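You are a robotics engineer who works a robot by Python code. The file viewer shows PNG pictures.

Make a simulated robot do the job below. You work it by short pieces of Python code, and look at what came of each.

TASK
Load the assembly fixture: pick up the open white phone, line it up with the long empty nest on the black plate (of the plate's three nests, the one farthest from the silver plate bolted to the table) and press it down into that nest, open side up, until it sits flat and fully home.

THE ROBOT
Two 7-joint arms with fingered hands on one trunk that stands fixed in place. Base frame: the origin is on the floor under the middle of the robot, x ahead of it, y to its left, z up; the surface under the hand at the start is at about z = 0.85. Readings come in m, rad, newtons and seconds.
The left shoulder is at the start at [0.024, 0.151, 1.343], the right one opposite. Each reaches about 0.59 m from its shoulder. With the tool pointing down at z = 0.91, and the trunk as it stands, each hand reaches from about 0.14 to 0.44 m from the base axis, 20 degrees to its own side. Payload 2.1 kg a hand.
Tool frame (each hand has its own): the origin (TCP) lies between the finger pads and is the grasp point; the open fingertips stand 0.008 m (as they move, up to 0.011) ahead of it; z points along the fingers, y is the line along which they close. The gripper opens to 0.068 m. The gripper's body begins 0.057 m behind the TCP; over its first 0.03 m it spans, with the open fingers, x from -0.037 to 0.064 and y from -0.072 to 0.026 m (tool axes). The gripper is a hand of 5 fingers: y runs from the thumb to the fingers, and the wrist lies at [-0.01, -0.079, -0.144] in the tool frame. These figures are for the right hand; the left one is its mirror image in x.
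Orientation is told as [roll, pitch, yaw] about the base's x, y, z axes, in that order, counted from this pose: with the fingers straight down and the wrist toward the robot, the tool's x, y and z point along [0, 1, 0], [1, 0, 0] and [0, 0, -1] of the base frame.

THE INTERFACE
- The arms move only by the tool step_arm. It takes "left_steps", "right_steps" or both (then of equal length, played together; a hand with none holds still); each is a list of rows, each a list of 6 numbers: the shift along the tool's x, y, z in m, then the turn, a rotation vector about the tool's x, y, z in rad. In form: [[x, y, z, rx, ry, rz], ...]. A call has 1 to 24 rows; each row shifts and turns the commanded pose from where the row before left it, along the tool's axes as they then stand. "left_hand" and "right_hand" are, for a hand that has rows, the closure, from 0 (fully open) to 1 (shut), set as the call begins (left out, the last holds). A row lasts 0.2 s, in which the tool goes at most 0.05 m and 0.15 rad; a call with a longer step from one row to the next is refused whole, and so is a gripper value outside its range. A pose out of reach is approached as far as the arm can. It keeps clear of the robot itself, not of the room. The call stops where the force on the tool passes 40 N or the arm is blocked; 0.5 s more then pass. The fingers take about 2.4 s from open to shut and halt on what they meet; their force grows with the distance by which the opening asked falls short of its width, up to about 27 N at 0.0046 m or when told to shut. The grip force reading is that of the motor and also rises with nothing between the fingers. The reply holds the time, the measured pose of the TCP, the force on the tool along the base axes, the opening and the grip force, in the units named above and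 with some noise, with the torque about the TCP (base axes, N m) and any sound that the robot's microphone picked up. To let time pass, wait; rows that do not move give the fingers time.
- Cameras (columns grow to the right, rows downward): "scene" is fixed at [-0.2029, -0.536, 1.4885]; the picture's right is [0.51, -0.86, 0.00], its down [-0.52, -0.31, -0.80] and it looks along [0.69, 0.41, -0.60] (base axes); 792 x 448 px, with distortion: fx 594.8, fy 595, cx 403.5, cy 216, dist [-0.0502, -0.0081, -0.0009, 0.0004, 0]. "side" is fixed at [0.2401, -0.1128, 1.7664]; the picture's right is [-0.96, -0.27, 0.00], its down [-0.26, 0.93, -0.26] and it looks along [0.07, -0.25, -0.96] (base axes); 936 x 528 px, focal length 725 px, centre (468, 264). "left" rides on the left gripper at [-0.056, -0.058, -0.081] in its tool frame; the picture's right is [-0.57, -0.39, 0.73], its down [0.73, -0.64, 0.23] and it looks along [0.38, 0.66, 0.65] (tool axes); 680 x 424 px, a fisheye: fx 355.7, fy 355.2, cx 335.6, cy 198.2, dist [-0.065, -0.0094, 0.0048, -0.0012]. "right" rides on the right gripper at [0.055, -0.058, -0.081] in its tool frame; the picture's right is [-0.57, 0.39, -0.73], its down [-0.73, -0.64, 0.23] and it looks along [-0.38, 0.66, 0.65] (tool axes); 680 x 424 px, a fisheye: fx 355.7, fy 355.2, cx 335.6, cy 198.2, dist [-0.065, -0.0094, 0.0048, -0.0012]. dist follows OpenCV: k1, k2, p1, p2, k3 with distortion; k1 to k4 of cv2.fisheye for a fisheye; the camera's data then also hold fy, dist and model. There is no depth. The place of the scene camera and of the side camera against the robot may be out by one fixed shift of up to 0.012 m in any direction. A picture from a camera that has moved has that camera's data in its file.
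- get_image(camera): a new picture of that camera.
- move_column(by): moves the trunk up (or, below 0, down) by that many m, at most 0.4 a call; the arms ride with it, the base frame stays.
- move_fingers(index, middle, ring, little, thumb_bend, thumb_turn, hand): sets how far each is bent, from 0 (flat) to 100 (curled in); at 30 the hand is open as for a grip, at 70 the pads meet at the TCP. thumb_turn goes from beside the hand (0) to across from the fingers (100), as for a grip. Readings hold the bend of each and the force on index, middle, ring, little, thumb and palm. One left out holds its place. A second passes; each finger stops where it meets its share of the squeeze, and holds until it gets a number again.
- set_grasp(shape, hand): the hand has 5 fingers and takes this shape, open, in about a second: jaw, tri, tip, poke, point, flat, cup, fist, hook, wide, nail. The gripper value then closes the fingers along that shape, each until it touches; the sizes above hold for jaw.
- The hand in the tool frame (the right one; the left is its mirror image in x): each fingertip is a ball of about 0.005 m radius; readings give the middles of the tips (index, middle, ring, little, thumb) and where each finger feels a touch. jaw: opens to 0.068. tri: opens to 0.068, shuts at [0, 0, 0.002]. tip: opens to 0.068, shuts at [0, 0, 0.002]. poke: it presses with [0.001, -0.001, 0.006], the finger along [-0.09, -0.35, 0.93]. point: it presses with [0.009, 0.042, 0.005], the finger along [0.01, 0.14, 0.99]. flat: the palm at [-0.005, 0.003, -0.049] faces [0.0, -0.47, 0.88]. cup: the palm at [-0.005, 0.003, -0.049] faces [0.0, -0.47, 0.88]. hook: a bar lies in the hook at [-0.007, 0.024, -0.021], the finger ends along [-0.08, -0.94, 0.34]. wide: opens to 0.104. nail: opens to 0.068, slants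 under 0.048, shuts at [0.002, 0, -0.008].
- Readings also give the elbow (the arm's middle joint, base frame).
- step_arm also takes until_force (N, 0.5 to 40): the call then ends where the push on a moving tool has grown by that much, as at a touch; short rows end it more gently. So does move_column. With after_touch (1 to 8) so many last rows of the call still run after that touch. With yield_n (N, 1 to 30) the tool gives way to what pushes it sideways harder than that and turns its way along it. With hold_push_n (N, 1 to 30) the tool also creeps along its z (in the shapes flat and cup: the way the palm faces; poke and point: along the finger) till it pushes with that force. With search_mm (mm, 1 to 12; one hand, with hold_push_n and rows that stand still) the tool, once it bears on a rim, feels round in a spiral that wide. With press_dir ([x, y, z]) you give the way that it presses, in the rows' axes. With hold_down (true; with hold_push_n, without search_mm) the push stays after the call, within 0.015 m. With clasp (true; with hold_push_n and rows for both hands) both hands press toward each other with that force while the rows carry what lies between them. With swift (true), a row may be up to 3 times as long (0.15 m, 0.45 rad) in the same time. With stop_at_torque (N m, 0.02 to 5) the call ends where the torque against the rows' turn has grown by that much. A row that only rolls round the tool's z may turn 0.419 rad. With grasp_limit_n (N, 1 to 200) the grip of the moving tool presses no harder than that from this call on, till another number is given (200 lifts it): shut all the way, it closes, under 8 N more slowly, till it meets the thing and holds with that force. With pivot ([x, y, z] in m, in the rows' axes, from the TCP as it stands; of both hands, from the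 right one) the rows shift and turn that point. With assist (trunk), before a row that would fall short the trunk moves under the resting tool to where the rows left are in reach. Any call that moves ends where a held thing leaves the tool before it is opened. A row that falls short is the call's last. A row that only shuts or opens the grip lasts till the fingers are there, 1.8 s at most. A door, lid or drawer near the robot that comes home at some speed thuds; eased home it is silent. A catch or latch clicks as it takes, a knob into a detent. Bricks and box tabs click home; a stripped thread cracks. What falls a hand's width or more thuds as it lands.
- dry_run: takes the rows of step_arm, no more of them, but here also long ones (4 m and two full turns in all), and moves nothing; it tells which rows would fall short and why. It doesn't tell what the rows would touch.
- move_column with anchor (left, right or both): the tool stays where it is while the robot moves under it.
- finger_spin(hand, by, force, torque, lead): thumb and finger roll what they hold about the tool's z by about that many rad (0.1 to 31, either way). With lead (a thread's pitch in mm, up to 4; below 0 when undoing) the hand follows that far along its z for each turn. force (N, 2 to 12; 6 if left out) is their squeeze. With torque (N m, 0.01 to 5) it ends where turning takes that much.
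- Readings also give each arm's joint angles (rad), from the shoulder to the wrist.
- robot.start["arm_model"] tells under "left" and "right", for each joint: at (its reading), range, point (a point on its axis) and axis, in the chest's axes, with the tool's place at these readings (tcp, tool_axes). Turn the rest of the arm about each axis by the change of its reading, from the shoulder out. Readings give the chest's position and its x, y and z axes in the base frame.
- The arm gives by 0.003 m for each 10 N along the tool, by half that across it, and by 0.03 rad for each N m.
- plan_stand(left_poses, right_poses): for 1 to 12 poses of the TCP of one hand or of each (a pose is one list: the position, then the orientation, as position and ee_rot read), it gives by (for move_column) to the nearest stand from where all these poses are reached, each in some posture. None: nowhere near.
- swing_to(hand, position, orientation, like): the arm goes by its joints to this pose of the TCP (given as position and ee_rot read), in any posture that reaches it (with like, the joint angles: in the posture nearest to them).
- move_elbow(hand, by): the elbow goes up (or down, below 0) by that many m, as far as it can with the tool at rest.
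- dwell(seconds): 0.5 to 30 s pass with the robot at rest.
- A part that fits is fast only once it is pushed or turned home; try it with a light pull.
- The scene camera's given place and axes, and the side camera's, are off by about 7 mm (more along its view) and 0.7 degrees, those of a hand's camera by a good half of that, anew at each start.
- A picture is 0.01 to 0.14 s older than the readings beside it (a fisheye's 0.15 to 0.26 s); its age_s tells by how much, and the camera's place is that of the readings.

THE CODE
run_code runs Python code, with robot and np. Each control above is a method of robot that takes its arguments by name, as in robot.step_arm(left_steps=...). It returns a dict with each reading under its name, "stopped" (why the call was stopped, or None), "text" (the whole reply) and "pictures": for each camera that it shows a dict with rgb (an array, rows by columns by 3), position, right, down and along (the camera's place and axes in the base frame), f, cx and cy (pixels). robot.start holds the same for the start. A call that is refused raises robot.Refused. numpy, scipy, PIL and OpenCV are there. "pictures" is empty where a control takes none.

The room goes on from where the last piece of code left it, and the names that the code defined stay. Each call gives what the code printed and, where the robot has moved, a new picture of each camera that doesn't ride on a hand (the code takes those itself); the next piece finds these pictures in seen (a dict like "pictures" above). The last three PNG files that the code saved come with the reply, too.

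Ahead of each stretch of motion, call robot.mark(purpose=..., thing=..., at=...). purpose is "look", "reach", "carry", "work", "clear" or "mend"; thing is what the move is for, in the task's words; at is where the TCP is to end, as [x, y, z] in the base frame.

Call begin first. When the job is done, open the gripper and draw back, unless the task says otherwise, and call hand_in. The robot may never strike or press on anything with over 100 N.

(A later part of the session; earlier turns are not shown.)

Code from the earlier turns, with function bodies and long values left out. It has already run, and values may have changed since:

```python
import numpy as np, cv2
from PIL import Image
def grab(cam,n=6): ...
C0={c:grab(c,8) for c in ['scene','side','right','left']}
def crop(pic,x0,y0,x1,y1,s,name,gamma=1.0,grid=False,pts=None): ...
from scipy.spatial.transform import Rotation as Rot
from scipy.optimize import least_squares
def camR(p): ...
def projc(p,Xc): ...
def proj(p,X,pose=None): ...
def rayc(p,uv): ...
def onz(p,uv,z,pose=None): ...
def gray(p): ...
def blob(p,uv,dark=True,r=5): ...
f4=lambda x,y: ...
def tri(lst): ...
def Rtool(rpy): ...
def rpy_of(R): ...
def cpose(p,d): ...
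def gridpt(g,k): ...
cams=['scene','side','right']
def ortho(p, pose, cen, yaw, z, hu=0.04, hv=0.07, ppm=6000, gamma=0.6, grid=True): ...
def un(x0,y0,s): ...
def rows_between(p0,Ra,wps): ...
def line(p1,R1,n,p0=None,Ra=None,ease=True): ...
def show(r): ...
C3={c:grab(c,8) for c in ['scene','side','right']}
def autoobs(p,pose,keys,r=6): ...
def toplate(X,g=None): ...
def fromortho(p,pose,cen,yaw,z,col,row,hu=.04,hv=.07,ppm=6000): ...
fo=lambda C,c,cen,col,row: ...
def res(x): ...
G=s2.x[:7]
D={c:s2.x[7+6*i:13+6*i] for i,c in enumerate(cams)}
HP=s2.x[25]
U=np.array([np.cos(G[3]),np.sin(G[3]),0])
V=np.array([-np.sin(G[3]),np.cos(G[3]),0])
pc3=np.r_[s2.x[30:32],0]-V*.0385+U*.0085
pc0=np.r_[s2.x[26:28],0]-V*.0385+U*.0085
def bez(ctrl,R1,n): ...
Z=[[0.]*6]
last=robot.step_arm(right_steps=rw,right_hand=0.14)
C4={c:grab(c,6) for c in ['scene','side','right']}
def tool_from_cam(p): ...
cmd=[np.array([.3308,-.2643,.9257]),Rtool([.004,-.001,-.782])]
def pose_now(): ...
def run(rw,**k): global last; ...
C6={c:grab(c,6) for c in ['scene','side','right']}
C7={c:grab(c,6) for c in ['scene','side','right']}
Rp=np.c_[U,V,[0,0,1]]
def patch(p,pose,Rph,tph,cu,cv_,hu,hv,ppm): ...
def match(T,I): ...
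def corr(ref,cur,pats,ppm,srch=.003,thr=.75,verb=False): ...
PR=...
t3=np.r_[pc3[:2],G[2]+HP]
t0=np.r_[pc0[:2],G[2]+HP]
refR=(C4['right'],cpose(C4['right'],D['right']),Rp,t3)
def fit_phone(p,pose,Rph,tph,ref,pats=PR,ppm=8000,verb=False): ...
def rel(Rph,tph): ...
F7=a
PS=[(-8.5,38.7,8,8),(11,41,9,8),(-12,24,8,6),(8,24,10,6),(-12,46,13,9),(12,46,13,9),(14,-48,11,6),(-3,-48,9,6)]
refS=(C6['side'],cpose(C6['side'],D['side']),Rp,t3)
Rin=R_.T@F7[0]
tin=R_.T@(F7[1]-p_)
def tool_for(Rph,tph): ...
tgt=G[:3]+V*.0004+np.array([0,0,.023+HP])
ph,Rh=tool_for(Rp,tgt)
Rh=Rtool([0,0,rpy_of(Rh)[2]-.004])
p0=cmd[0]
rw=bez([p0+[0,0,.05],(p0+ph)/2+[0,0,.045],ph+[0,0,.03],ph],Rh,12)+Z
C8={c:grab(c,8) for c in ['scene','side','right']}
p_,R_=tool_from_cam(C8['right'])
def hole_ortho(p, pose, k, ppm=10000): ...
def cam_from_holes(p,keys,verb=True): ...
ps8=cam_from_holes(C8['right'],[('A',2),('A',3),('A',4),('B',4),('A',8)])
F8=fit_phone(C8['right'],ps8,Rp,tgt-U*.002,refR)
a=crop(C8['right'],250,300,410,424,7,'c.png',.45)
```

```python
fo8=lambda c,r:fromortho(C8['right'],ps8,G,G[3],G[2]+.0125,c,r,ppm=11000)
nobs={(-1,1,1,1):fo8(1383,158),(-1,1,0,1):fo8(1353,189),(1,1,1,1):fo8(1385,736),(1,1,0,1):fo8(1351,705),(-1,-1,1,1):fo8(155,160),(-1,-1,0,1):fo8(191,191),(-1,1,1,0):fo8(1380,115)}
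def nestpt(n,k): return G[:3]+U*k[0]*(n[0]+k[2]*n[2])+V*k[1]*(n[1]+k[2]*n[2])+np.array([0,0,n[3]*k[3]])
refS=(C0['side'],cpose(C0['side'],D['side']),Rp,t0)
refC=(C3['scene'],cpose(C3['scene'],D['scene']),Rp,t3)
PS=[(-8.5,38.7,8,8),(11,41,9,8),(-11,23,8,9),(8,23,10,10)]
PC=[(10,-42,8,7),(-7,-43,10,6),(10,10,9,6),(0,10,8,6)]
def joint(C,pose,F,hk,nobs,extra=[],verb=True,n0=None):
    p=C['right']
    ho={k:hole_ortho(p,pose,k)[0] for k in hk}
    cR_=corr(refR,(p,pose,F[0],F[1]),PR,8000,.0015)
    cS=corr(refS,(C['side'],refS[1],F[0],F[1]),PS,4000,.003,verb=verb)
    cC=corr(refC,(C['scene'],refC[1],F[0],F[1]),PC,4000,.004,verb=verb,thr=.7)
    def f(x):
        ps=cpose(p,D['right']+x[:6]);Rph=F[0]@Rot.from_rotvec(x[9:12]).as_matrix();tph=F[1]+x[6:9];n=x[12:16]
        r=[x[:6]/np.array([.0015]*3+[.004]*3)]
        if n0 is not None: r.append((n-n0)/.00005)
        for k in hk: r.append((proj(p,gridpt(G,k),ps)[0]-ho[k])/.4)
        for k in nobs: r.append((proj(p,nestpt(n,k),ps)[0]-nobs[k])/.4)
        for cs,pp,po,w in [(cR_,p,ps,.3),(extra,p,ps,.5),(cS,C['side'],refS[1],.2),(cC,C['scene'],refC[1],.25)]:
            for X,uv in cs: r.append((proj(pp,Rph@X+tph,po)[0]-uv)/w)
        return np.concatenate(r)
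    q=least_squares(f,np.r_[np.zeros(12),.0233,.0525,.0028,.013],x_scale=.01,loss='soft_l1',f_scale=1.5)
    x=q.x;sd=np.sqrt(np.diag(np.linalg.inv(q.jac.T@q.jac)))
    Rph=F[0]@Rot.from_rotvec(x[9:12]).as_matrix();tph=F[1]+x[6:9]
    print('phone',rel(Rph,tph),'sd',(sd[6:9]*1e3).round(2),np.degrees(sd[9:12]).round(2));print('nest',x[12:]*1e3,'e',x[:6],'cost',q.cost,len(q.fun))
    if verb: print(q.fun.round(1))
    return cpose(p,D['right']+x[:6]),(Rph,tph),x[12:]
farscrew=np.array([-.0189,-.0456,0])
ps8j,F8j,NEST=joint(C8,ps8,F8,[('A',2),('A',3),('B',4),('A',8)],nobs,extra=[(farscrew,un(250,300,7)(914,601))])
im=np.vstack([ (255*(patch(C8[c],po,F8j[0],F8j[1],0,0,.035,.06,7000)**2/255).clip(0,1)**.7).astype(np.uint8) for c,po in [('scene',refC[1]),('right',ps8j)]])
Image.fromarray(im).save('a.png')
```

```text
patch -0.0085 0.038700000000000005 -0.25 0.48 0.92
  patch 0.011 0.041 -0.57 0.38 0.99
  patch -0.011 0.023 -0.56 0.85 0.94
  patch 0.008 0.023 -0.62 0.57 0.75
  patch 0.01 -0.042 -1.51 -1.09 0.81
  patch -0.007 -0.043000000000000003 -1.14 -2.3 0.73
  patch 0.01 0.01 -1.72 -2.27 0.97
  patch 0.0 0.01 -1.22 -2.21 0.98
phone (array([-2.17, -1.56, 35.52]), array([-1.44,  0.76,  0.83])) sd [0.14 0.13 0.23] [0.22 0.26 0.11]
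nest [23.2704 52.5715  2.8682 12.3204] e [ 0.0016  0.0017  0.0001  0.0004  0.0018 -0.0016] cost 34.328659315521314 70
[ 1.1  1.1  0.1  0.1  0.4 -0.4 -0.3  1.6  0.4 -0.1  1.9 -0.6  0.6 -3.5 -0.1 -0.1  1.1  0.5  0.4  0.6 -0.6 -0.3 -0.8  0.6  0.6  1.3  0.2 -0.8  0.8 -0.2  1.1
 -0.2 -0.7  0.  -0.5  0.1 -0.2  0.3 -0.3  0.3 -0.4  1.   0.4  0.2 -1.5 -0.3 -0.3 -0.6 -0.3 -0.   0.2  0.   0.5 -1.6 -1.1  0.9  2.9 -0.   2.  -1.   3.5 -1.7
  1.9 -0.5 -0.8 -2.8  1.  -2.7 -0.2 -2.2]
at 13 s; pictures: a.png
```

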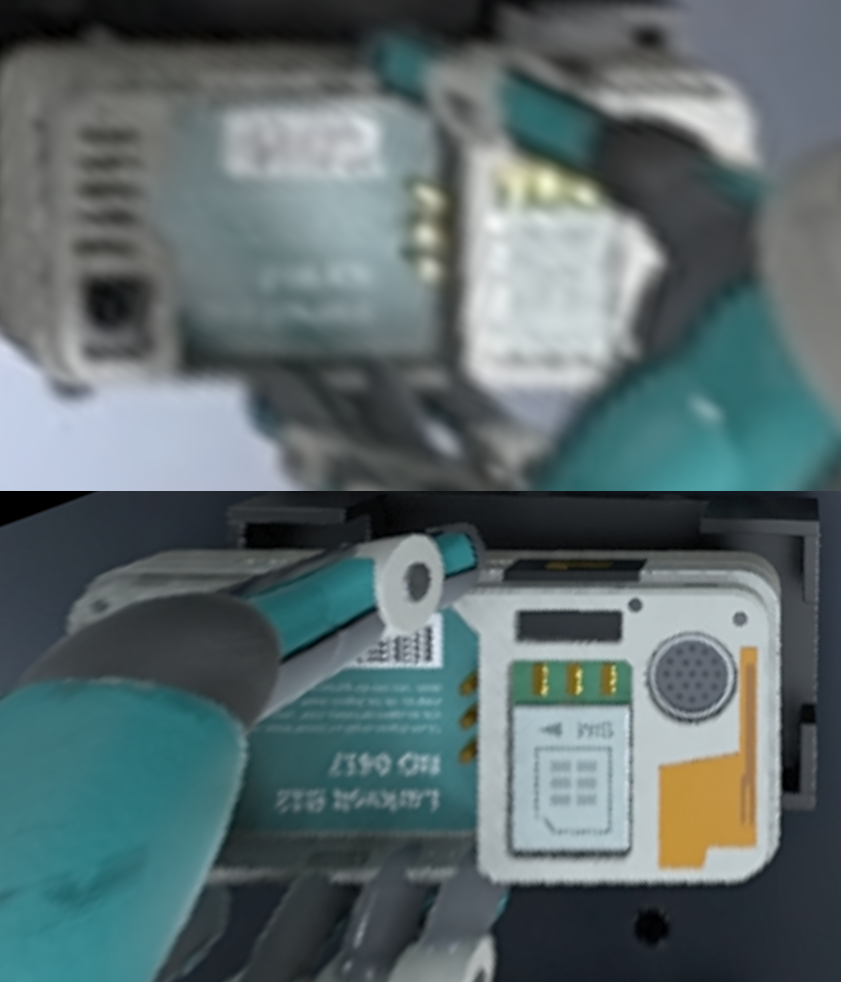

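```python
def corrected(F,height,gain=1.):
    dR=Rp@F[0].T
    t=G[:3]+np.array([0,0,height])
    return t+dR@(cmd[0]-F[1]),dR@cmd[1]
p1,R1=corrected(F8j,.0255);print(p1,rpy_of(R1))
run(line(p1,R1,3,ease=False)+Z,until_force=4)
S9=last;C9={c:grab(c,8) for c in ['scene','side','right']}
p_,R_=tool_from_cam(C9['right']);print(p_,rpy_of(R_))
# nest patches (wall-top plane) and holes, tracked from the hover view
PN=[(-23.5,53,5,5),(24.5,54.5,4,3.2),(11,54.5,4,3.2),(-25,-52.5,4,5),(-26,-34,3.5,5),(-26.5,35,3.5,4)]
PH=[(-37.5,22.75,6,6),(-37.5,-22.75,6,6),(-62.5,22.75,6,6),(-87.5,22.75,6,6),(62.5,22.75,6,6)]
tn=G[:3]+[0,0,NEST[3]]
def track_cam(p,verb=True,PN=PN):
    e=np.zeros(6)
    for it in range(3):
        pose=cpose(p,D['right']+e);sr=.004 if it==0 else .0015;vb=verb and it==2
        c1=[(Rp@X+tn,uv) for X,uv in corr((C8['right'],ps8j,Rp,tn),(p,pose,Rp,tn),PN,8000,sr,.8,vb)]
        c2=[(Rp@X+G[:3],uv) for X,uv in corr((C8['right'],ps8j,Rp,G[:3]),(p,pose,Rp,G[:3]),PH,8000,sr,.85,vb)]
        X=np.array([c[0] for c in c1+c2]);uv=np.array([c[1] for c in c1+c2])
        q=least_squares(lambda e:np.r_[(proj(p,X,cpose(p,D['right']+e))-uv).ravel()/.3,e/np.array([.002]*3+[.004]*3)],e,x_scale=.01,loss='soft_l1',f_scale=1.5);e=q.x
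    if verb: print('e',e,q.fun.round(1))
    return cpose(p,D['right']+e)
def measure(C,guess,verb=False):
    ps=track_cam(C['right'],verb)
    # phone moves with the camera: start from the hover estimate carried along
    if guess is None:
        dR=ps[0]@ps8j[0].T;guess=(dR@F8j[0],ps[1]+dR@(F8j[1]-ps8j[1]));print('if rigid',rel(*guess))
    F=fit_phone(C['right'],ps,guess[0],guess[1],(C8['right'],ps8j,F8j[0],F8j[1]),pats=PR+[(-20,-47,2.6,3.5)])
    print('hand cam',rel(*F[:2]),F[2:],'cam',rel(*ps)[0])
    print('side');corr(refS,(C['side'],refS[1],F[0],F[1]),PS,4000,.003,verb=True)
    print('scene');corr(refC,(C['scene'],refC[1],F[0],F[1]),PC,4000,.004,verb=True)
    return ps,F
ps9,F9=measure(C9,None,True)
a=crop(C9['right'],100,70,440,424,3,'a.png',.55)
Image.fromarray(np.vstack([ortho(C9[c],cpose(C9[c],D[c]),G,G[3],F9[1][2],gamma=.7) for c in cams[:2]])).save('b.png')
```

```text
[ 0.3478 -0.4127  0.9165] [ 0.0246 -0.0143 -0.7517]
stopped: None
time: 14.5
right_position: [0.3461, -0.4118, 0.9179]
right_ee_rot: [0.019, -0.015, -0.75]
right_force: [-1.2, -1.1, 3.0]
right_torque: [-0.06, -0.02, -0.04]
right_width: 0.03
right_grasp_force: 19.9
right_shape: jaw
right_bend: [48.0, 49.0, 48.0, 56.0, 53.0, 100.0]
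right_finger forces: [12.0, 8.8, 3.3, 0.0, 20.3, 0.1]
right_fingertips: [[0.0025, 0.0224, 0.0035], [-0.0083, 0.0234, 0.0029], [-0.0179, 0.0231, -0.0001], [-0.0274, 0.0184, -0.0088], [-0.0003, -0.0235, 0.0021]]
right_touch: [[0.003, 0.0219, 0.0031], [-0.0082, 0.0216, 0.0057], [-0.0179, 0.0208, -0.0001], -, [0.0005, -0.0211, 0.0018]]
right_joint angles: [0.22, 0.719, 0.162, 1.374, 0.349, -1.107, 0.559]
right_elbow: [0.0869, -0.2987, 1.0554]
right joints allow a turn about the tool's z of: [1.396, -1.222]
trunk travel left (down, up): [-0.452, 0.452]
chest position: [0.0123, -0.0024, 1.2127]
chest axes: [[0.9988, 0.0, -0.0481], [0.0001, 1.0, 0.0018], [0.0481, -0.0018, 0.9988]]
[ 0.3469 -0.412   0.9178] [ 0.0205 -0.0162 -0.7472]
  patch -0.0235 0.053 0.04 -0.17 0.94
  patch 0.0245 0.0545 0.12 0.27 0.83
  patch 0.011 0.0545 0.0 0.21 0.82
  patch -0.025 -0.0525 -0.1 -0.18 0.91
  patch -0.026000000000000002 -0.034 -0.09 0.02 0.81
  patch -0.0265 0.035 0.05 -0.29 0.95
  patch -0.0375 0.02275 0.38 0.49 0.91
  patch -0.0375 -0.02275 -0.04 -0.02 0.98
  patch -0.0625 0.02275 0.14 -0.01 0.98
  patch -0.08750000000000001 0.02275 -0.04 -0.14 0.32
  patch 0.0625 0.02275 -0.15 -0.0 0.97
e [-0.0004  0.0012  0.0001 -0.0009  0.0018 -0.0006] [-1.7 -1.3  0.8  2.5  1.3  1.7 -0.5 -1.2  0.4 -0.6 -2.8 -2.2  1.5  6.6  0.  -0.4 -0.9  1.   0.4 -0.5 -0.2  0.6  0.1 -0.2  0.4 -0.2]
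if rigid (array([ 0.43,  0.36, 24.12]), array([-0.02, -0.02,  0.24]))
hand cam (array([ 0.45,  0.27, 24.09]), array([ 0.24, -0.19,  0.2 ])) (14, np.float64(0.08769300839471222)) cam [-58.96  53.84 102.42]
side
  patch -0.0085 0.038700000000000005 0.37 0.41 0.9
  patch 0.011 0.041 0.41 0.29 0.99
  patch -0.011 0.023 0.39 0.62 0.94
  patch 0.008 0.023 0.34 0.44 0.73
scene
  patch 0.01 -0.042 0.23 2.24 0.82
  patch -0.007 -0.043000000000000003 0.58 0.58 0.74
  patch 0.01 0.01 0.14 1.33 0.97
  patch 0.0 0.01 0.57 1.33 0.98
at 15 s; pictures: scene, side, a.png, b.png
```

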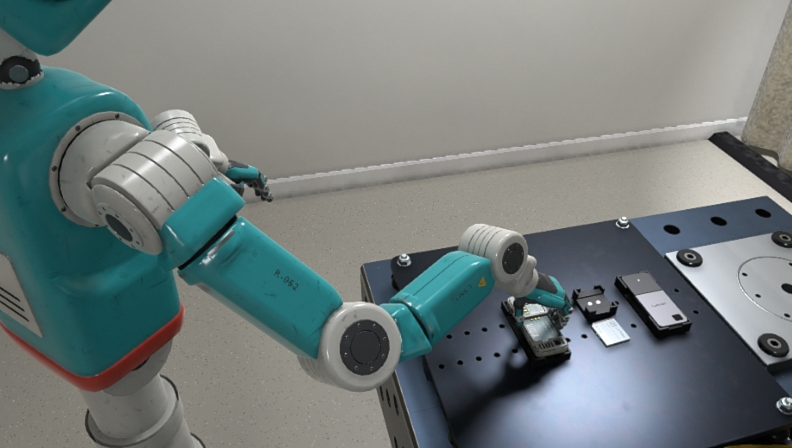

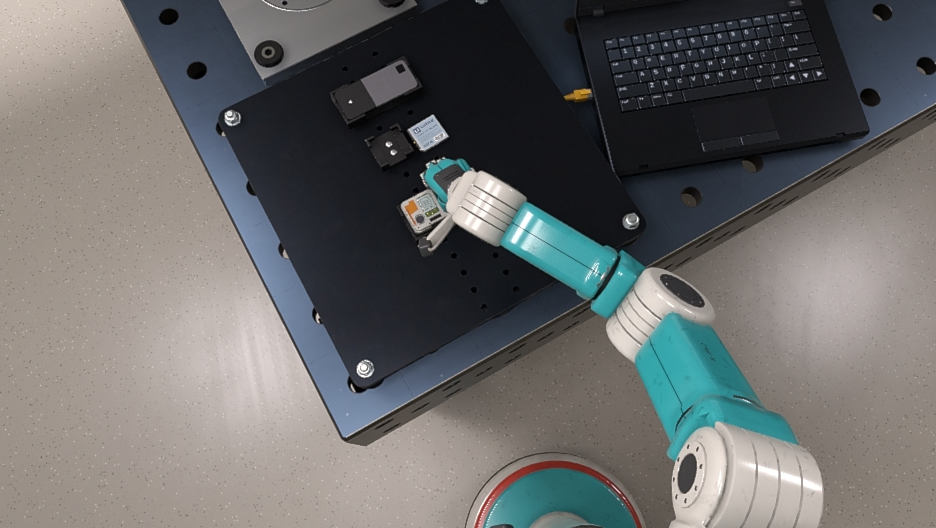

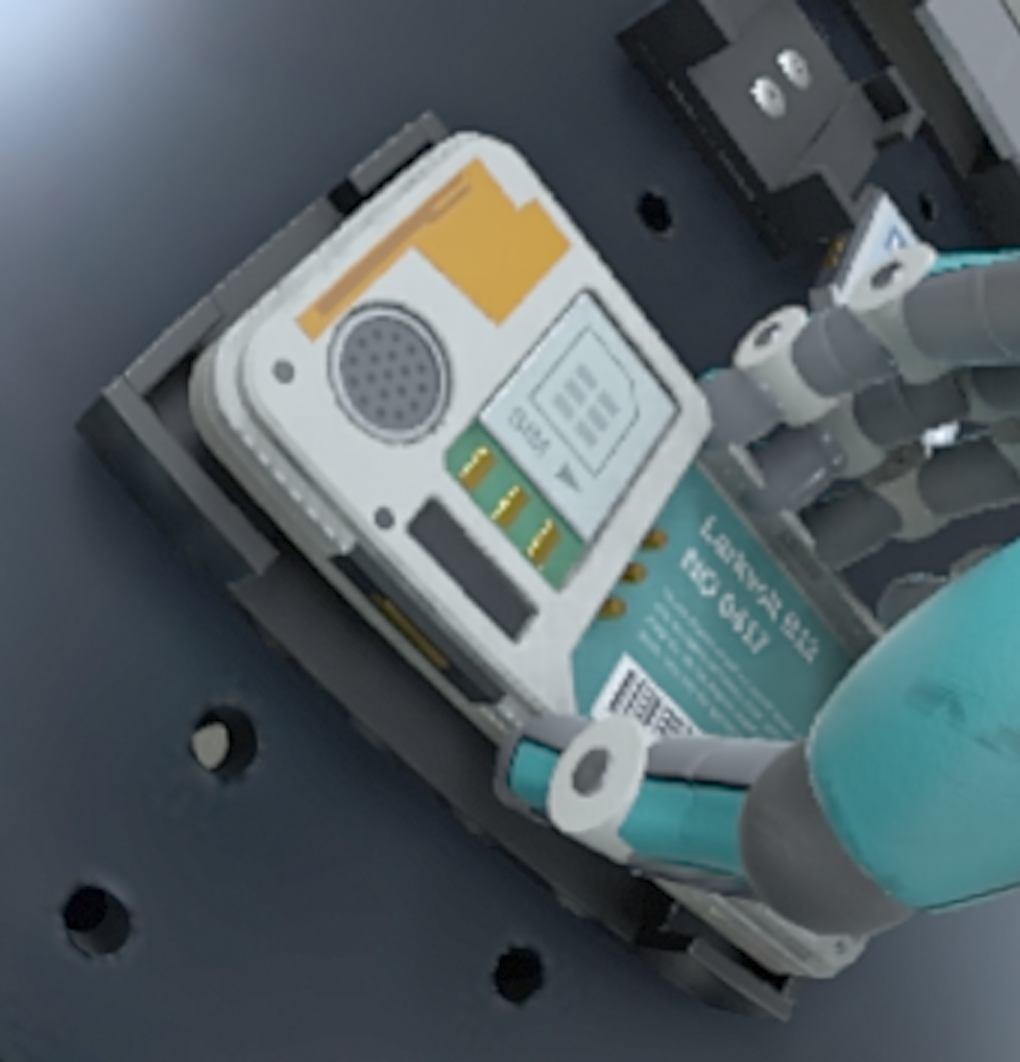

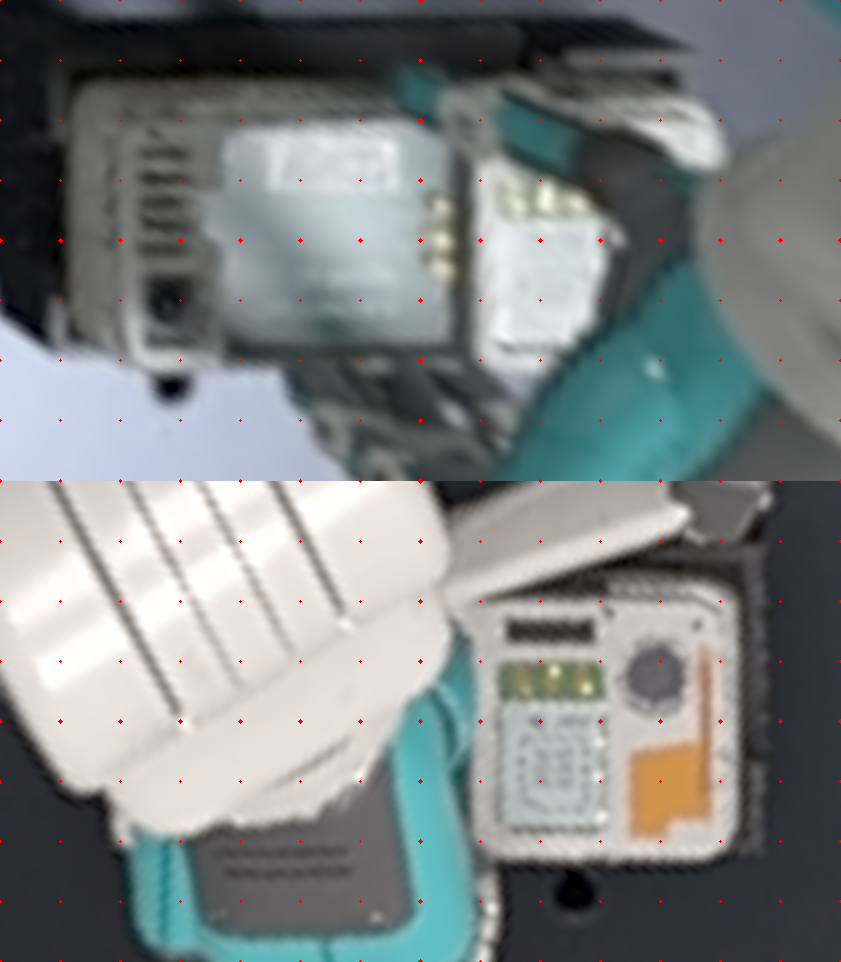

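```python
p0,Ra=pose_now()
sh=-U*.0005-V*.0005
wps=[(p0+sh,Ra)]+[(p0+sh+[0,0,-.0012*i],Ra) for i in range(1,8)]
robot.mark(purpose='work',thing='open white phone into the long nest',at=[float(a) for a in wps[-1][0]])
run(rows_between(p0,Ra,wps),until_force=7)
S10=last;C10={c:grab(c,8) for c in ['scene','side','right']}
p_,R_=tool_from_cam(C10['right']);print(p_,rpy_of(R_))
ps10,F10=measure(C10,None,True)
a=crop(C10['right'],100,70,440,424,3,'a.png',.55)
Image.fromarray(np.vstack([ortho(C10[c],cpose(C10[c],D[c]),G,G[3],F10[1][2],gamma=.7) for c in cams[:2]])).save('b.png')
```

```text
stopped: stopped in row 6 (right hand): the force on the tool changed by as much as was asked; the commanded pose now lies on the row's line, as far along as the tool got
time: 16.1
right_position: [0.3461, -0.4105, 0.9179]
right_ee_rot: [0.02, -0.025, -0.751]
right_force: [1.4, -0.3, -0.1]
right_torque: [-0.09, 0.0, -0.01]
right_width: 0.0297
right_grasp_force: 20.2
right_shape: jaw
right_bend: [48.0, 48.0, 48.0, 56.0, 60.0, 100.0]
right_finger forces: [11.3, 8.7, 3.9, 0.0, 19.2, 0.0]
right_fingertips: [[0.0047, 0.0227, 0.003], [-0.0073, 0.0237, 0.0019], [-0.0189, 0.0248, -0.0001], [-0.0274, 0.0184, -0.0088], [-0.0017, -0.0228, 0.0015]]
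right_touch: [[0.0052, 0.0213, 0.0028], [-0.0082, 0.0229, 0.0074], [-0.019, 0.0219, -0.0006], -, [-0.0021, -0.0209, 0.0022]]
right_joint angles: [0.213, 0.716, 0.164, 1.381, 0.337, -1.1, 0.567]
right_elbow: [0.0832, -0.2999, 1.0569]
right joints allow a turn about the tool's z of: [1.396, -1.222]
trunk travel left (down, up): [-0.452, 0.452]
chest position: [0.0143, -0.0026, 1.2125]
chest axes: [[0.9988, 0.0002, -0.049], [0.0, 1.0, 0.0024], [0.049, -0.0024, 0.9988]]
stopped in row 6 (right hand): the force on the tool changed by as much as was asked; the commanded pose now lies on the row's line, as far along as the tool got
[ 0.3468 -0.411   0.9167] [ 0.0178 -0.0228 -0.7516]
  patch -0.0235 0.053 -0.01 0.04 0.84
  patch 0.0245 0.0545 0.45 1.33 0.1
  patch 0.011 0.0545 -0.04 1.14 0.55
  patch -0.025 -0.0525 0.08 -0.1 0.95
  patch -0.026000000000000002 -0.034 -0.01 -0.25 0.96
  patch -0.0265 0.035 -0.14 -0.33 0.85
  patch -0.0375 0.02275 0.46 0.78 0.85
  patch -0.0375 -0.02275 -0.08 0.1 0.97
  patch -0.0625 0.02275 0.07 -0.01 0.99
  patch -0.08750000000000001 0.02275 1.43 1.5 0.3
  patch 0.0625 0.02275 -0.15 0.07 0.97
e [0.0004 0.0005 0.0013 0.005  0.0006 0.0016] [ 0.3  0.3 -0.7  0.3 -1.3 -1.  -1.8 -4.2  3.5  9.4  1.  -0.1 -0.4  0.5  0.8 -0.2  0.2  0.3  0.7  1.2  0.2  0.4]
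if rigid (array([ 1.65,  1.3 , 22.95]), array([ 0.09, -0.59,  0.16]))
hand cam (array([ 1.3 ,  0.94, 23.01]), array([-1.59,  0.24,  3.54])) (14, np.float64(0.23266885642848265)) cam [-58.44  54.71 100.76]
side
  patch -0.0085 0.038700000000000005 0.14 0.24 0.92
  patch 0.011 0.041 -0.03 0.16 0.99
  patch -0.011 0.023 0.21 0.3 0.96
  patch 0.008 0.023 0.18 0.53 0.7
scene
  patch 0.01 -0.042 0.77 2.12 0.77
  patch -0.007 -0.043000000000000003 0.92 0.59 0.8
  patch 0.01 0.01 -0.6 0.42 0.97
  patch 0.0 0.01 0.17 0.39 0.98
at 16 s; pictures: scene, side, a.png, b.png
```

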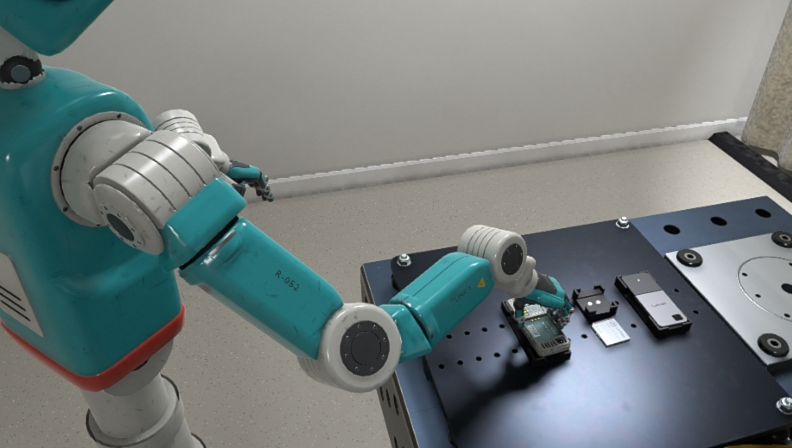

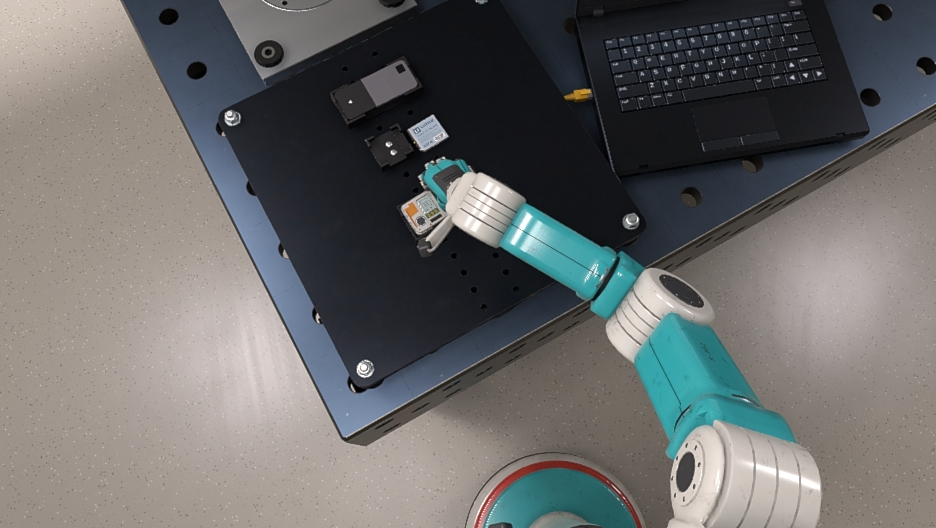

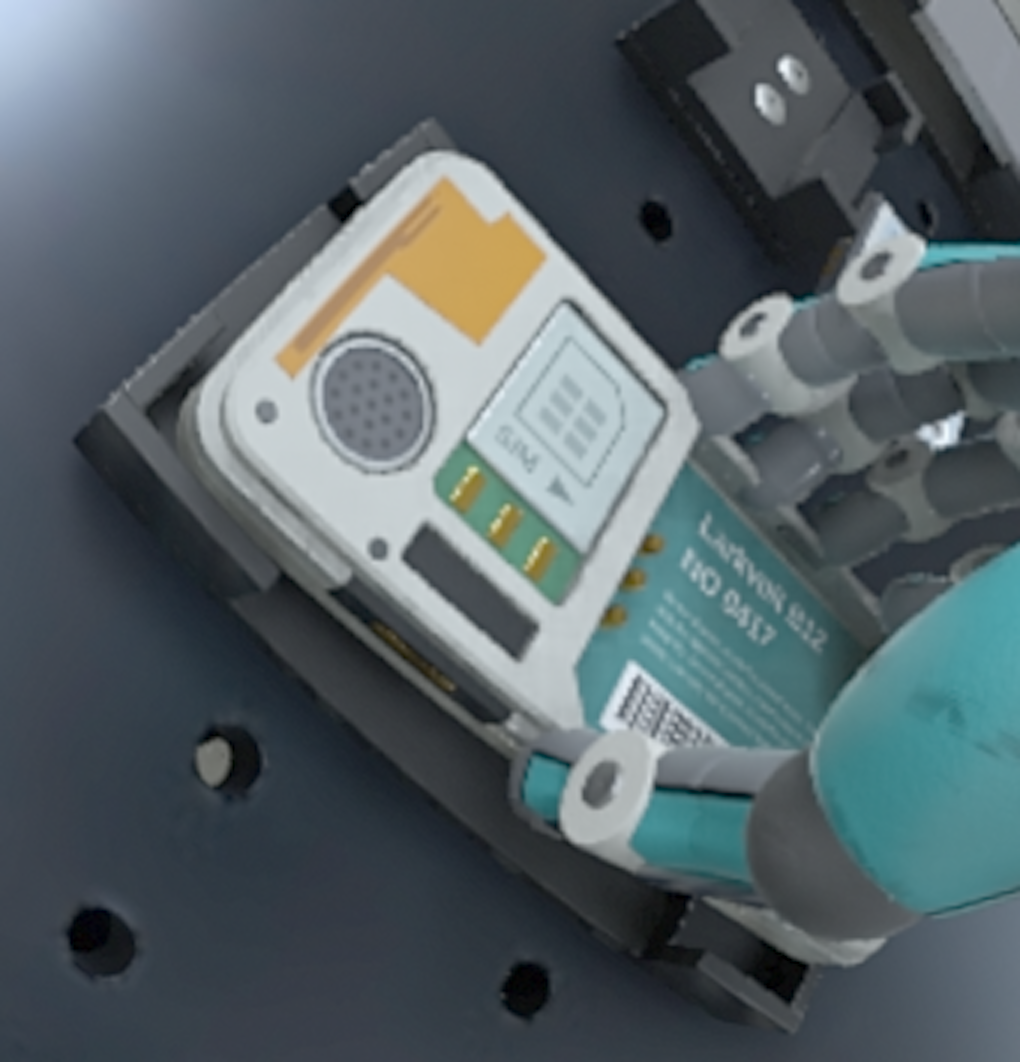

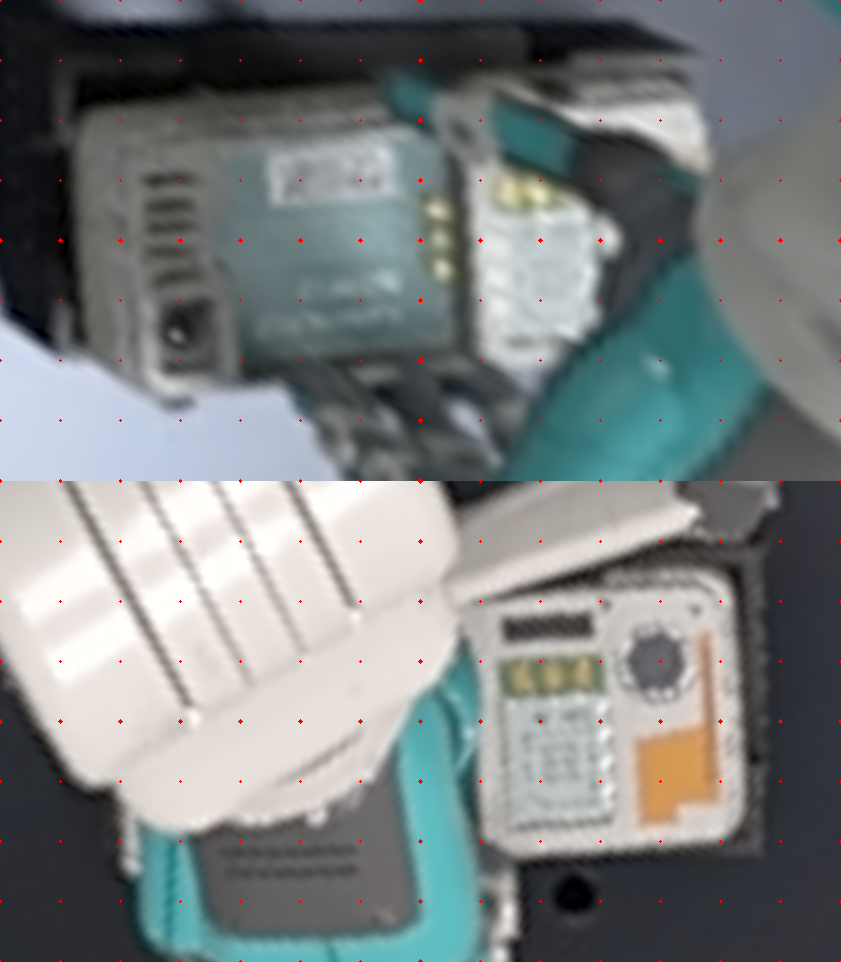

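```python
# commanded pose after the stop: take the tool's pose as seen (only relative moves matter)
def sync(p):
    a,b=tool_from_cam(p);cmd[0]=a;cmd[1]=b
def goal(F,Rg_,tg,C,ps):
    # tool pose that brings the phone from F to (Rg_,tg); the tool's true place comes from the tracked camera
    nom=cpose(C['right'],D['right']);off=ps[1]-nom[1]
    dR=Rg_@F[0].T;pt_=cmd[0]+off
    return tg+dR@(pt_-F[1])-off,dR@cmd[1]
sync(C10['right'])
Rgoal=Rp@Rot.from_rotvec(np.radians([-1.6,0.1,0])).as_matrix()
p1,R1=goal(F10,Rgoal,G[:3]+V*.0002-U*.0002+[0,0,.0236],C10,ps10)
print(cmd[0],p1,rpy_of(cmd[1]),rpy_of(R1))
robot.mark(purpose='mend',thing='open white phone, square to the long nest',at=[float(a) for a in p1])
run(line(p1,R1,4,ease=False)+Z+Z,until_force=6)
S11=last;C11={c:grab(c,8) for c in ['scene','side','right']}
p_,R_=tool_from_cam(C11['right']);print(p_,rpy_of(R_))
PH=[(-37.5,-22.75,6,6),(-62.5,22.75,6,6),(62.5,22.75,6,6)]
ps11,F11=measure(C11,None,True)
a=crop(C11['right'],100,70,440,424,3,'a.png',.55)
Image.fromarray(np.vstack([ortho(C11[c],cpose(C11[c],D[c]),G,G[3],F11[1][2],gamma=.7) for c in cams[:2]])).save('b.png')
```

```text
[ 0.3468 -0.411   0.9167] [ 0.3454 -0.4106  0.9173] [ 0.0178 -0.0228 -0.7516] [ 0.0177 -0.0261 -0.8134]
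stopped: None
time: 17.6
right_position: [0.3445, -0.4109, 0.9174]
right_ee_rot: [0.027, -0.016, -0.81]
right_force: [0.4, -1.5, -0.2]
right_mean force: [1.5, -0.24, -0.22]
right_torque: [0.0, -0.03, 0.06]
right_width: 0.0298
right_grasp_force: 20.0
right_shape: jaw
right_bend: [49.0, 48.0, 48.0, 56.0, 55.0, 100.0]
right_finger forces: [12.1, 8.4, 3.8, 0.1, 19.7, 0.1]
right_fingertips: [[0.0057, 0.0235, 0.003], [-0.0062, 0.0233, 0.0027], [-0.0183, 0.0239, -0.0003], [-0.0274, 0.0184, -0.0088], [-0.0015, -0.024, 0.0025]]
right_touch: [[0.0068, 0.0212, 0.0033], [-0.0068, 0.0231, 0.007], [-0.0187, 0.0219, -0.0004], -, [-0.0009, -0.021, 0.0019]]
right_joint angles: [0.216, 0.7, 0.173, 1.396, 0.297, -1.14, 0.627]
right_elbow: [0.082, -0.2944, 1.0531]
right joints allow a turn about the tool's z of: [1.222, -1.222]
trunk travel left (down, up): [-0.452, 0.452]
chest position: [0.0145, -0.0025, 1.2125]
chest axes: [[0.9988, 0.0002, -0.0491], [0.0, 1.0, 0.0023], [0.0491, -0.0023, 0.9988]]
[ 0.3452 -0.4101  0.9169] [ 0.0275 -0.0145 -0.8089]
  patch -0.0235 0.053 -0.05 0.03 0.83
  patch 0.0245 0.0545 0.2 0.16 0.89
  patch 0.011 0.0545 -0.05 0.32 0.78
  patch -0.025 -0.0525 -1.5 -1.26 0.3
  patch -0.026000000000000002 -0.034 0.1 -0.28 0.64
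  patch -0.0265 0.035 -0.01 -0.18 0.93
  patch -0.0375 -0.02275 -0.01 -0.02 0.98
  patch -0.0625 0.02275 0.08 0.06 0.98
  patch 0.0625 0.02275 -0.2 0.04 0.96
e [ 0.0002  0.0002  0.0008 -0.0031  0.0044 -0.0001] [ 0.6 -0.1 -0.1  2.2 -1.5 -1.6 -0.1 -0.1  0.2  1.   0.8 -0.6  0.1  0.1  0.4 -0.8  1.1 -0. ]
if rigid (array([-1.07,  0.46, 23.55]), array([ 0.25,  0.03, -3.45]))
hand cam (array([-1.31,  0.65, 23.43]), array([ 0.95,  0.52, -0.44])) (14, np.float64(0.22684084478729483)) cam [-56.84  57.27 102.16]
side
  patch -0.0085 0.038700000000000005 0.27 0.06 0.89
  patch 0.011 0.041 0.23 0.17 0.98
  patch -0.011 0.023 0.41 0.38 0.92
  patch 0.008 0.023 0.37 0.31 0.74
scene
  patch 0.01 -0.042 0.61 1.82 0.86
  patch -0.007 -0.043000000000000003 1.31 0.17 0.62
  patch 0.01 0.01 -4.0 1.14 0.97
  patch 0.0 0.01 1.05 0.98 0.98
at 18 s; pictures: scene, side, a.png, b.png
```

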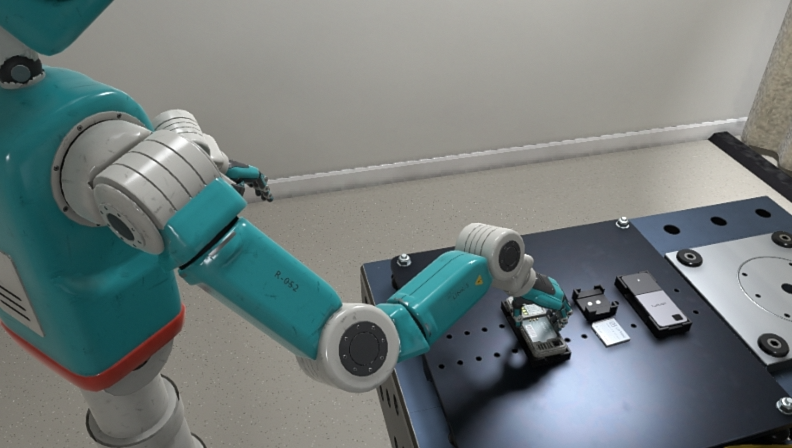

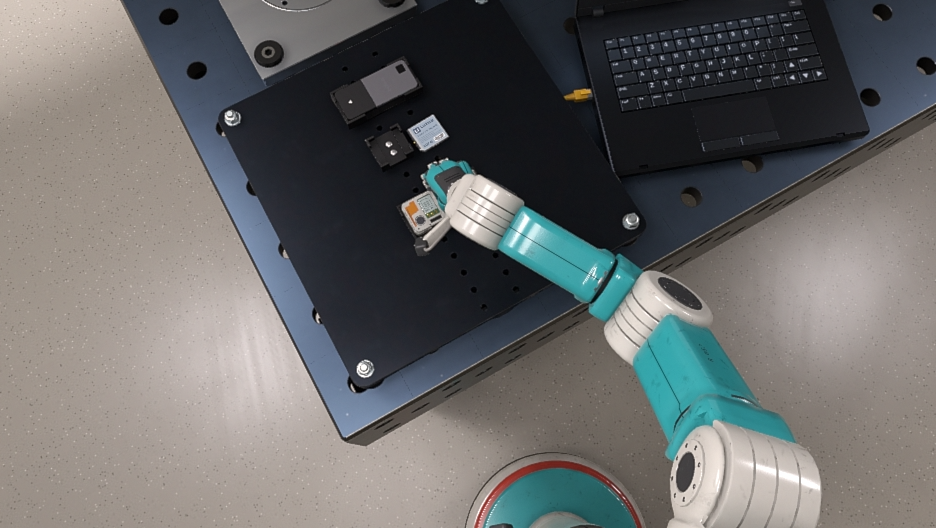

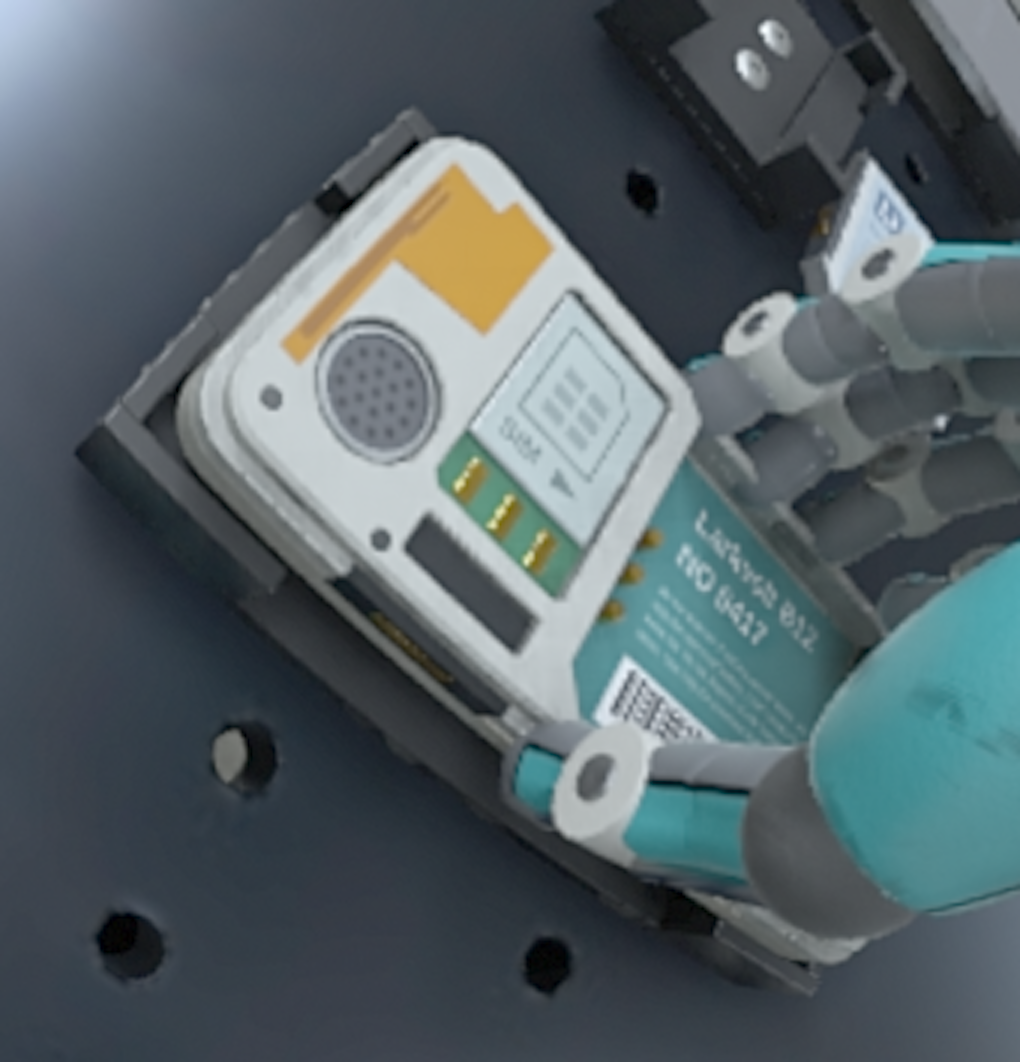

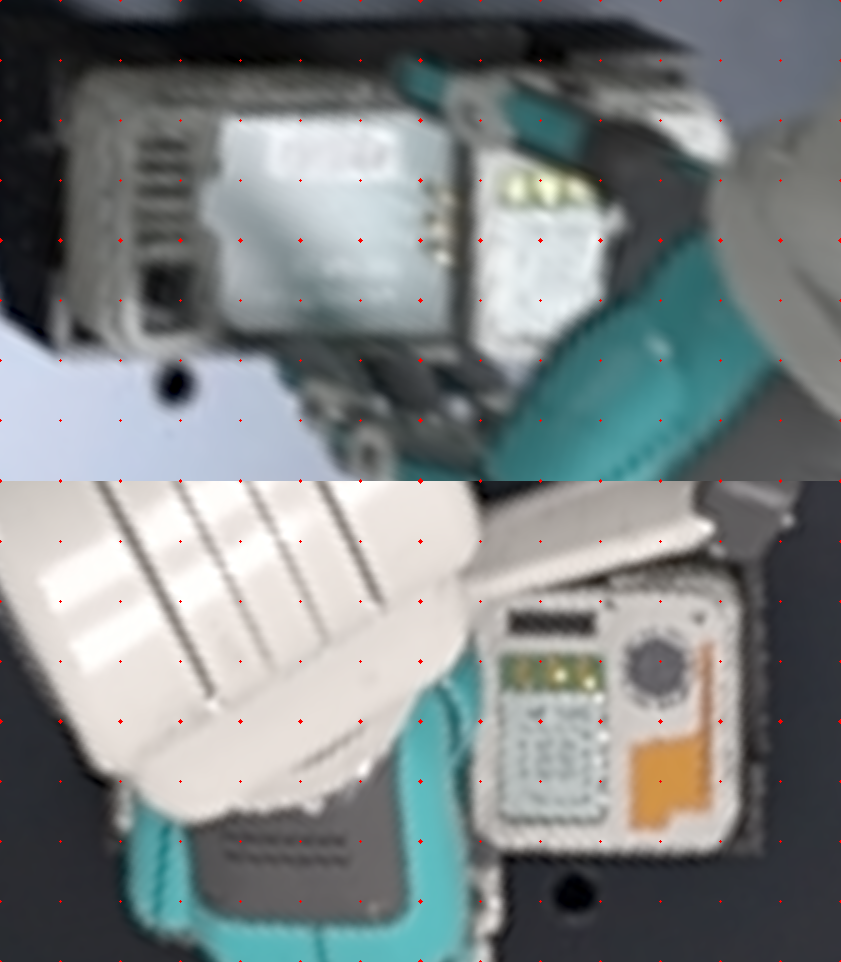

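```python
p0,Ra=pose_now()
sh=U*.0008-V*.0007
R1=Rot.from_rotvec(Rp@np.radians([-.5,-.2,0.1])).as_matrix()@Ra
wps=[(p0+sh,R1),(p0+sh,R1)]+[(p0+sh+[0,0,-.0007*i],R1) for i in range(1,4)]
robot.mark(purpose='work',thing='open white phone into the long nest',at=[float(a) for a in p0+sh+[0,0,-.006]])
run(rows_between(p0,Ra,wps)+Z+Z)
def look(verb=False):
    C={c:grab(c,8) for c in ['scene','side','right']}
    p_,R_=tool_from_cam(C['right']);print(p_,rpy_of(R_))
    ps=track_cam(C['right'],False)
    dR=ps[0]@prev[0][0].T;guess=(dR@prev[1][0],ps[1]+dR@(prev[1][1]-prev[0][1]));print('if rigid',rel(*guess))
    ps,F=measure(C,guess,verb)
    a=crop(C['right'],100,70,440,424,3,'a.png',.55)
    Image.fromarray(np.vstack([ortho(C[c],cpose(C[c],D[c]),G,G[3],F[1][2],gamma=.7) for c in cams[:2]])).save('b.png')
    return C,ps,F
prev=(ps11,F11)
C12,ps12,F12=look();prev=(ps12,F12)
```

```text
stopped: None
time: 19.2
right_position: [0.3454, -0.4131, 0.9173]
right_ee_rot: [0.016, -0.02, -0.806]
right_force: [2.2, 0.9, 1.0]
right_mean force: [1.64, 0.91, 1.33]
right_torque: [-0.08, -0.05, 0.08]
right_width: 0.0298
right_grasp_force: 19.8
right_shape: jaw
right_bend: [48.0, 48.0, 48.0, 56.0, 53.0, 99.0]
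right_finger forces: [13.0, 7.0, 2.6, 0.0, 19.1, 0.1]
right_fingertips: [[0.0039, 0.0228, 0.003], [-0.0072, 0.023, 0.0031], [-0.0177, 0.0228, -0.0002], [-0.0274, 0.0184, -0.0088], [0.0007, -0.0233, 0.0024]]
right_touch: [[0.0054, 0.0218, 0.003], [-0.0052, 0.0222, 0.0074], [-0.0181, 0.0218, 0.0007], -, [0.0009, -0.0204, 0.0016]]
right_joint angles: [0.227, 0.703, 0.164, 1.375, 0.291, -1.129, 0.618]
right_elbow: [0.0857, -0.2934, 1.054]
right joints allow a turn about the tool's z of: [1.222, -1.222]
trunk travel left (down, up): [-0.452, 0.452]
chest position: [0.0142, -0.0024, 1.212]
chest axes: [[0.9988, 0.0001, -0.0491], [0.0, 1.0, 0.0015], [0.0491, -0.0015, 0.9988]]
[ 0.347  -0.4128  0.9181] [ 0.0167 -0.0196 -0.807 ]
if rigid (array([ 0.83, -0.04, 23.64]), array([ 0.32,  0.14, -0.16]))
hand cam (array([ 1.22,  1.02, 23.57]), array([ 1.81, -0.07, -3.44])) (14, np.float64(0.1527138852699947)) cam [-55.49  57.16 101.38]
side
  patch -0.0085 0.038700000000000005 0.61 0.06 0.9
  patch 0.011 0.041 0.48 0.05 0.99
  patch -0.011 0.023 0.51 0.14 0.94
  patch 0.008 0.023 0.37 0.18 0.8
scene
  patch 0.01 -0.042 0.43 0.97 0.93
  patch -0.007 -0.043000000000000003 0.82 -0.0 0.59
  patch 0.01 0.01 0.57 1.03 0.96
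  patch 0.0 0.01 0.72 1.01 0.98
at 19 s; pictures: scene, side, a.png, b.png
```

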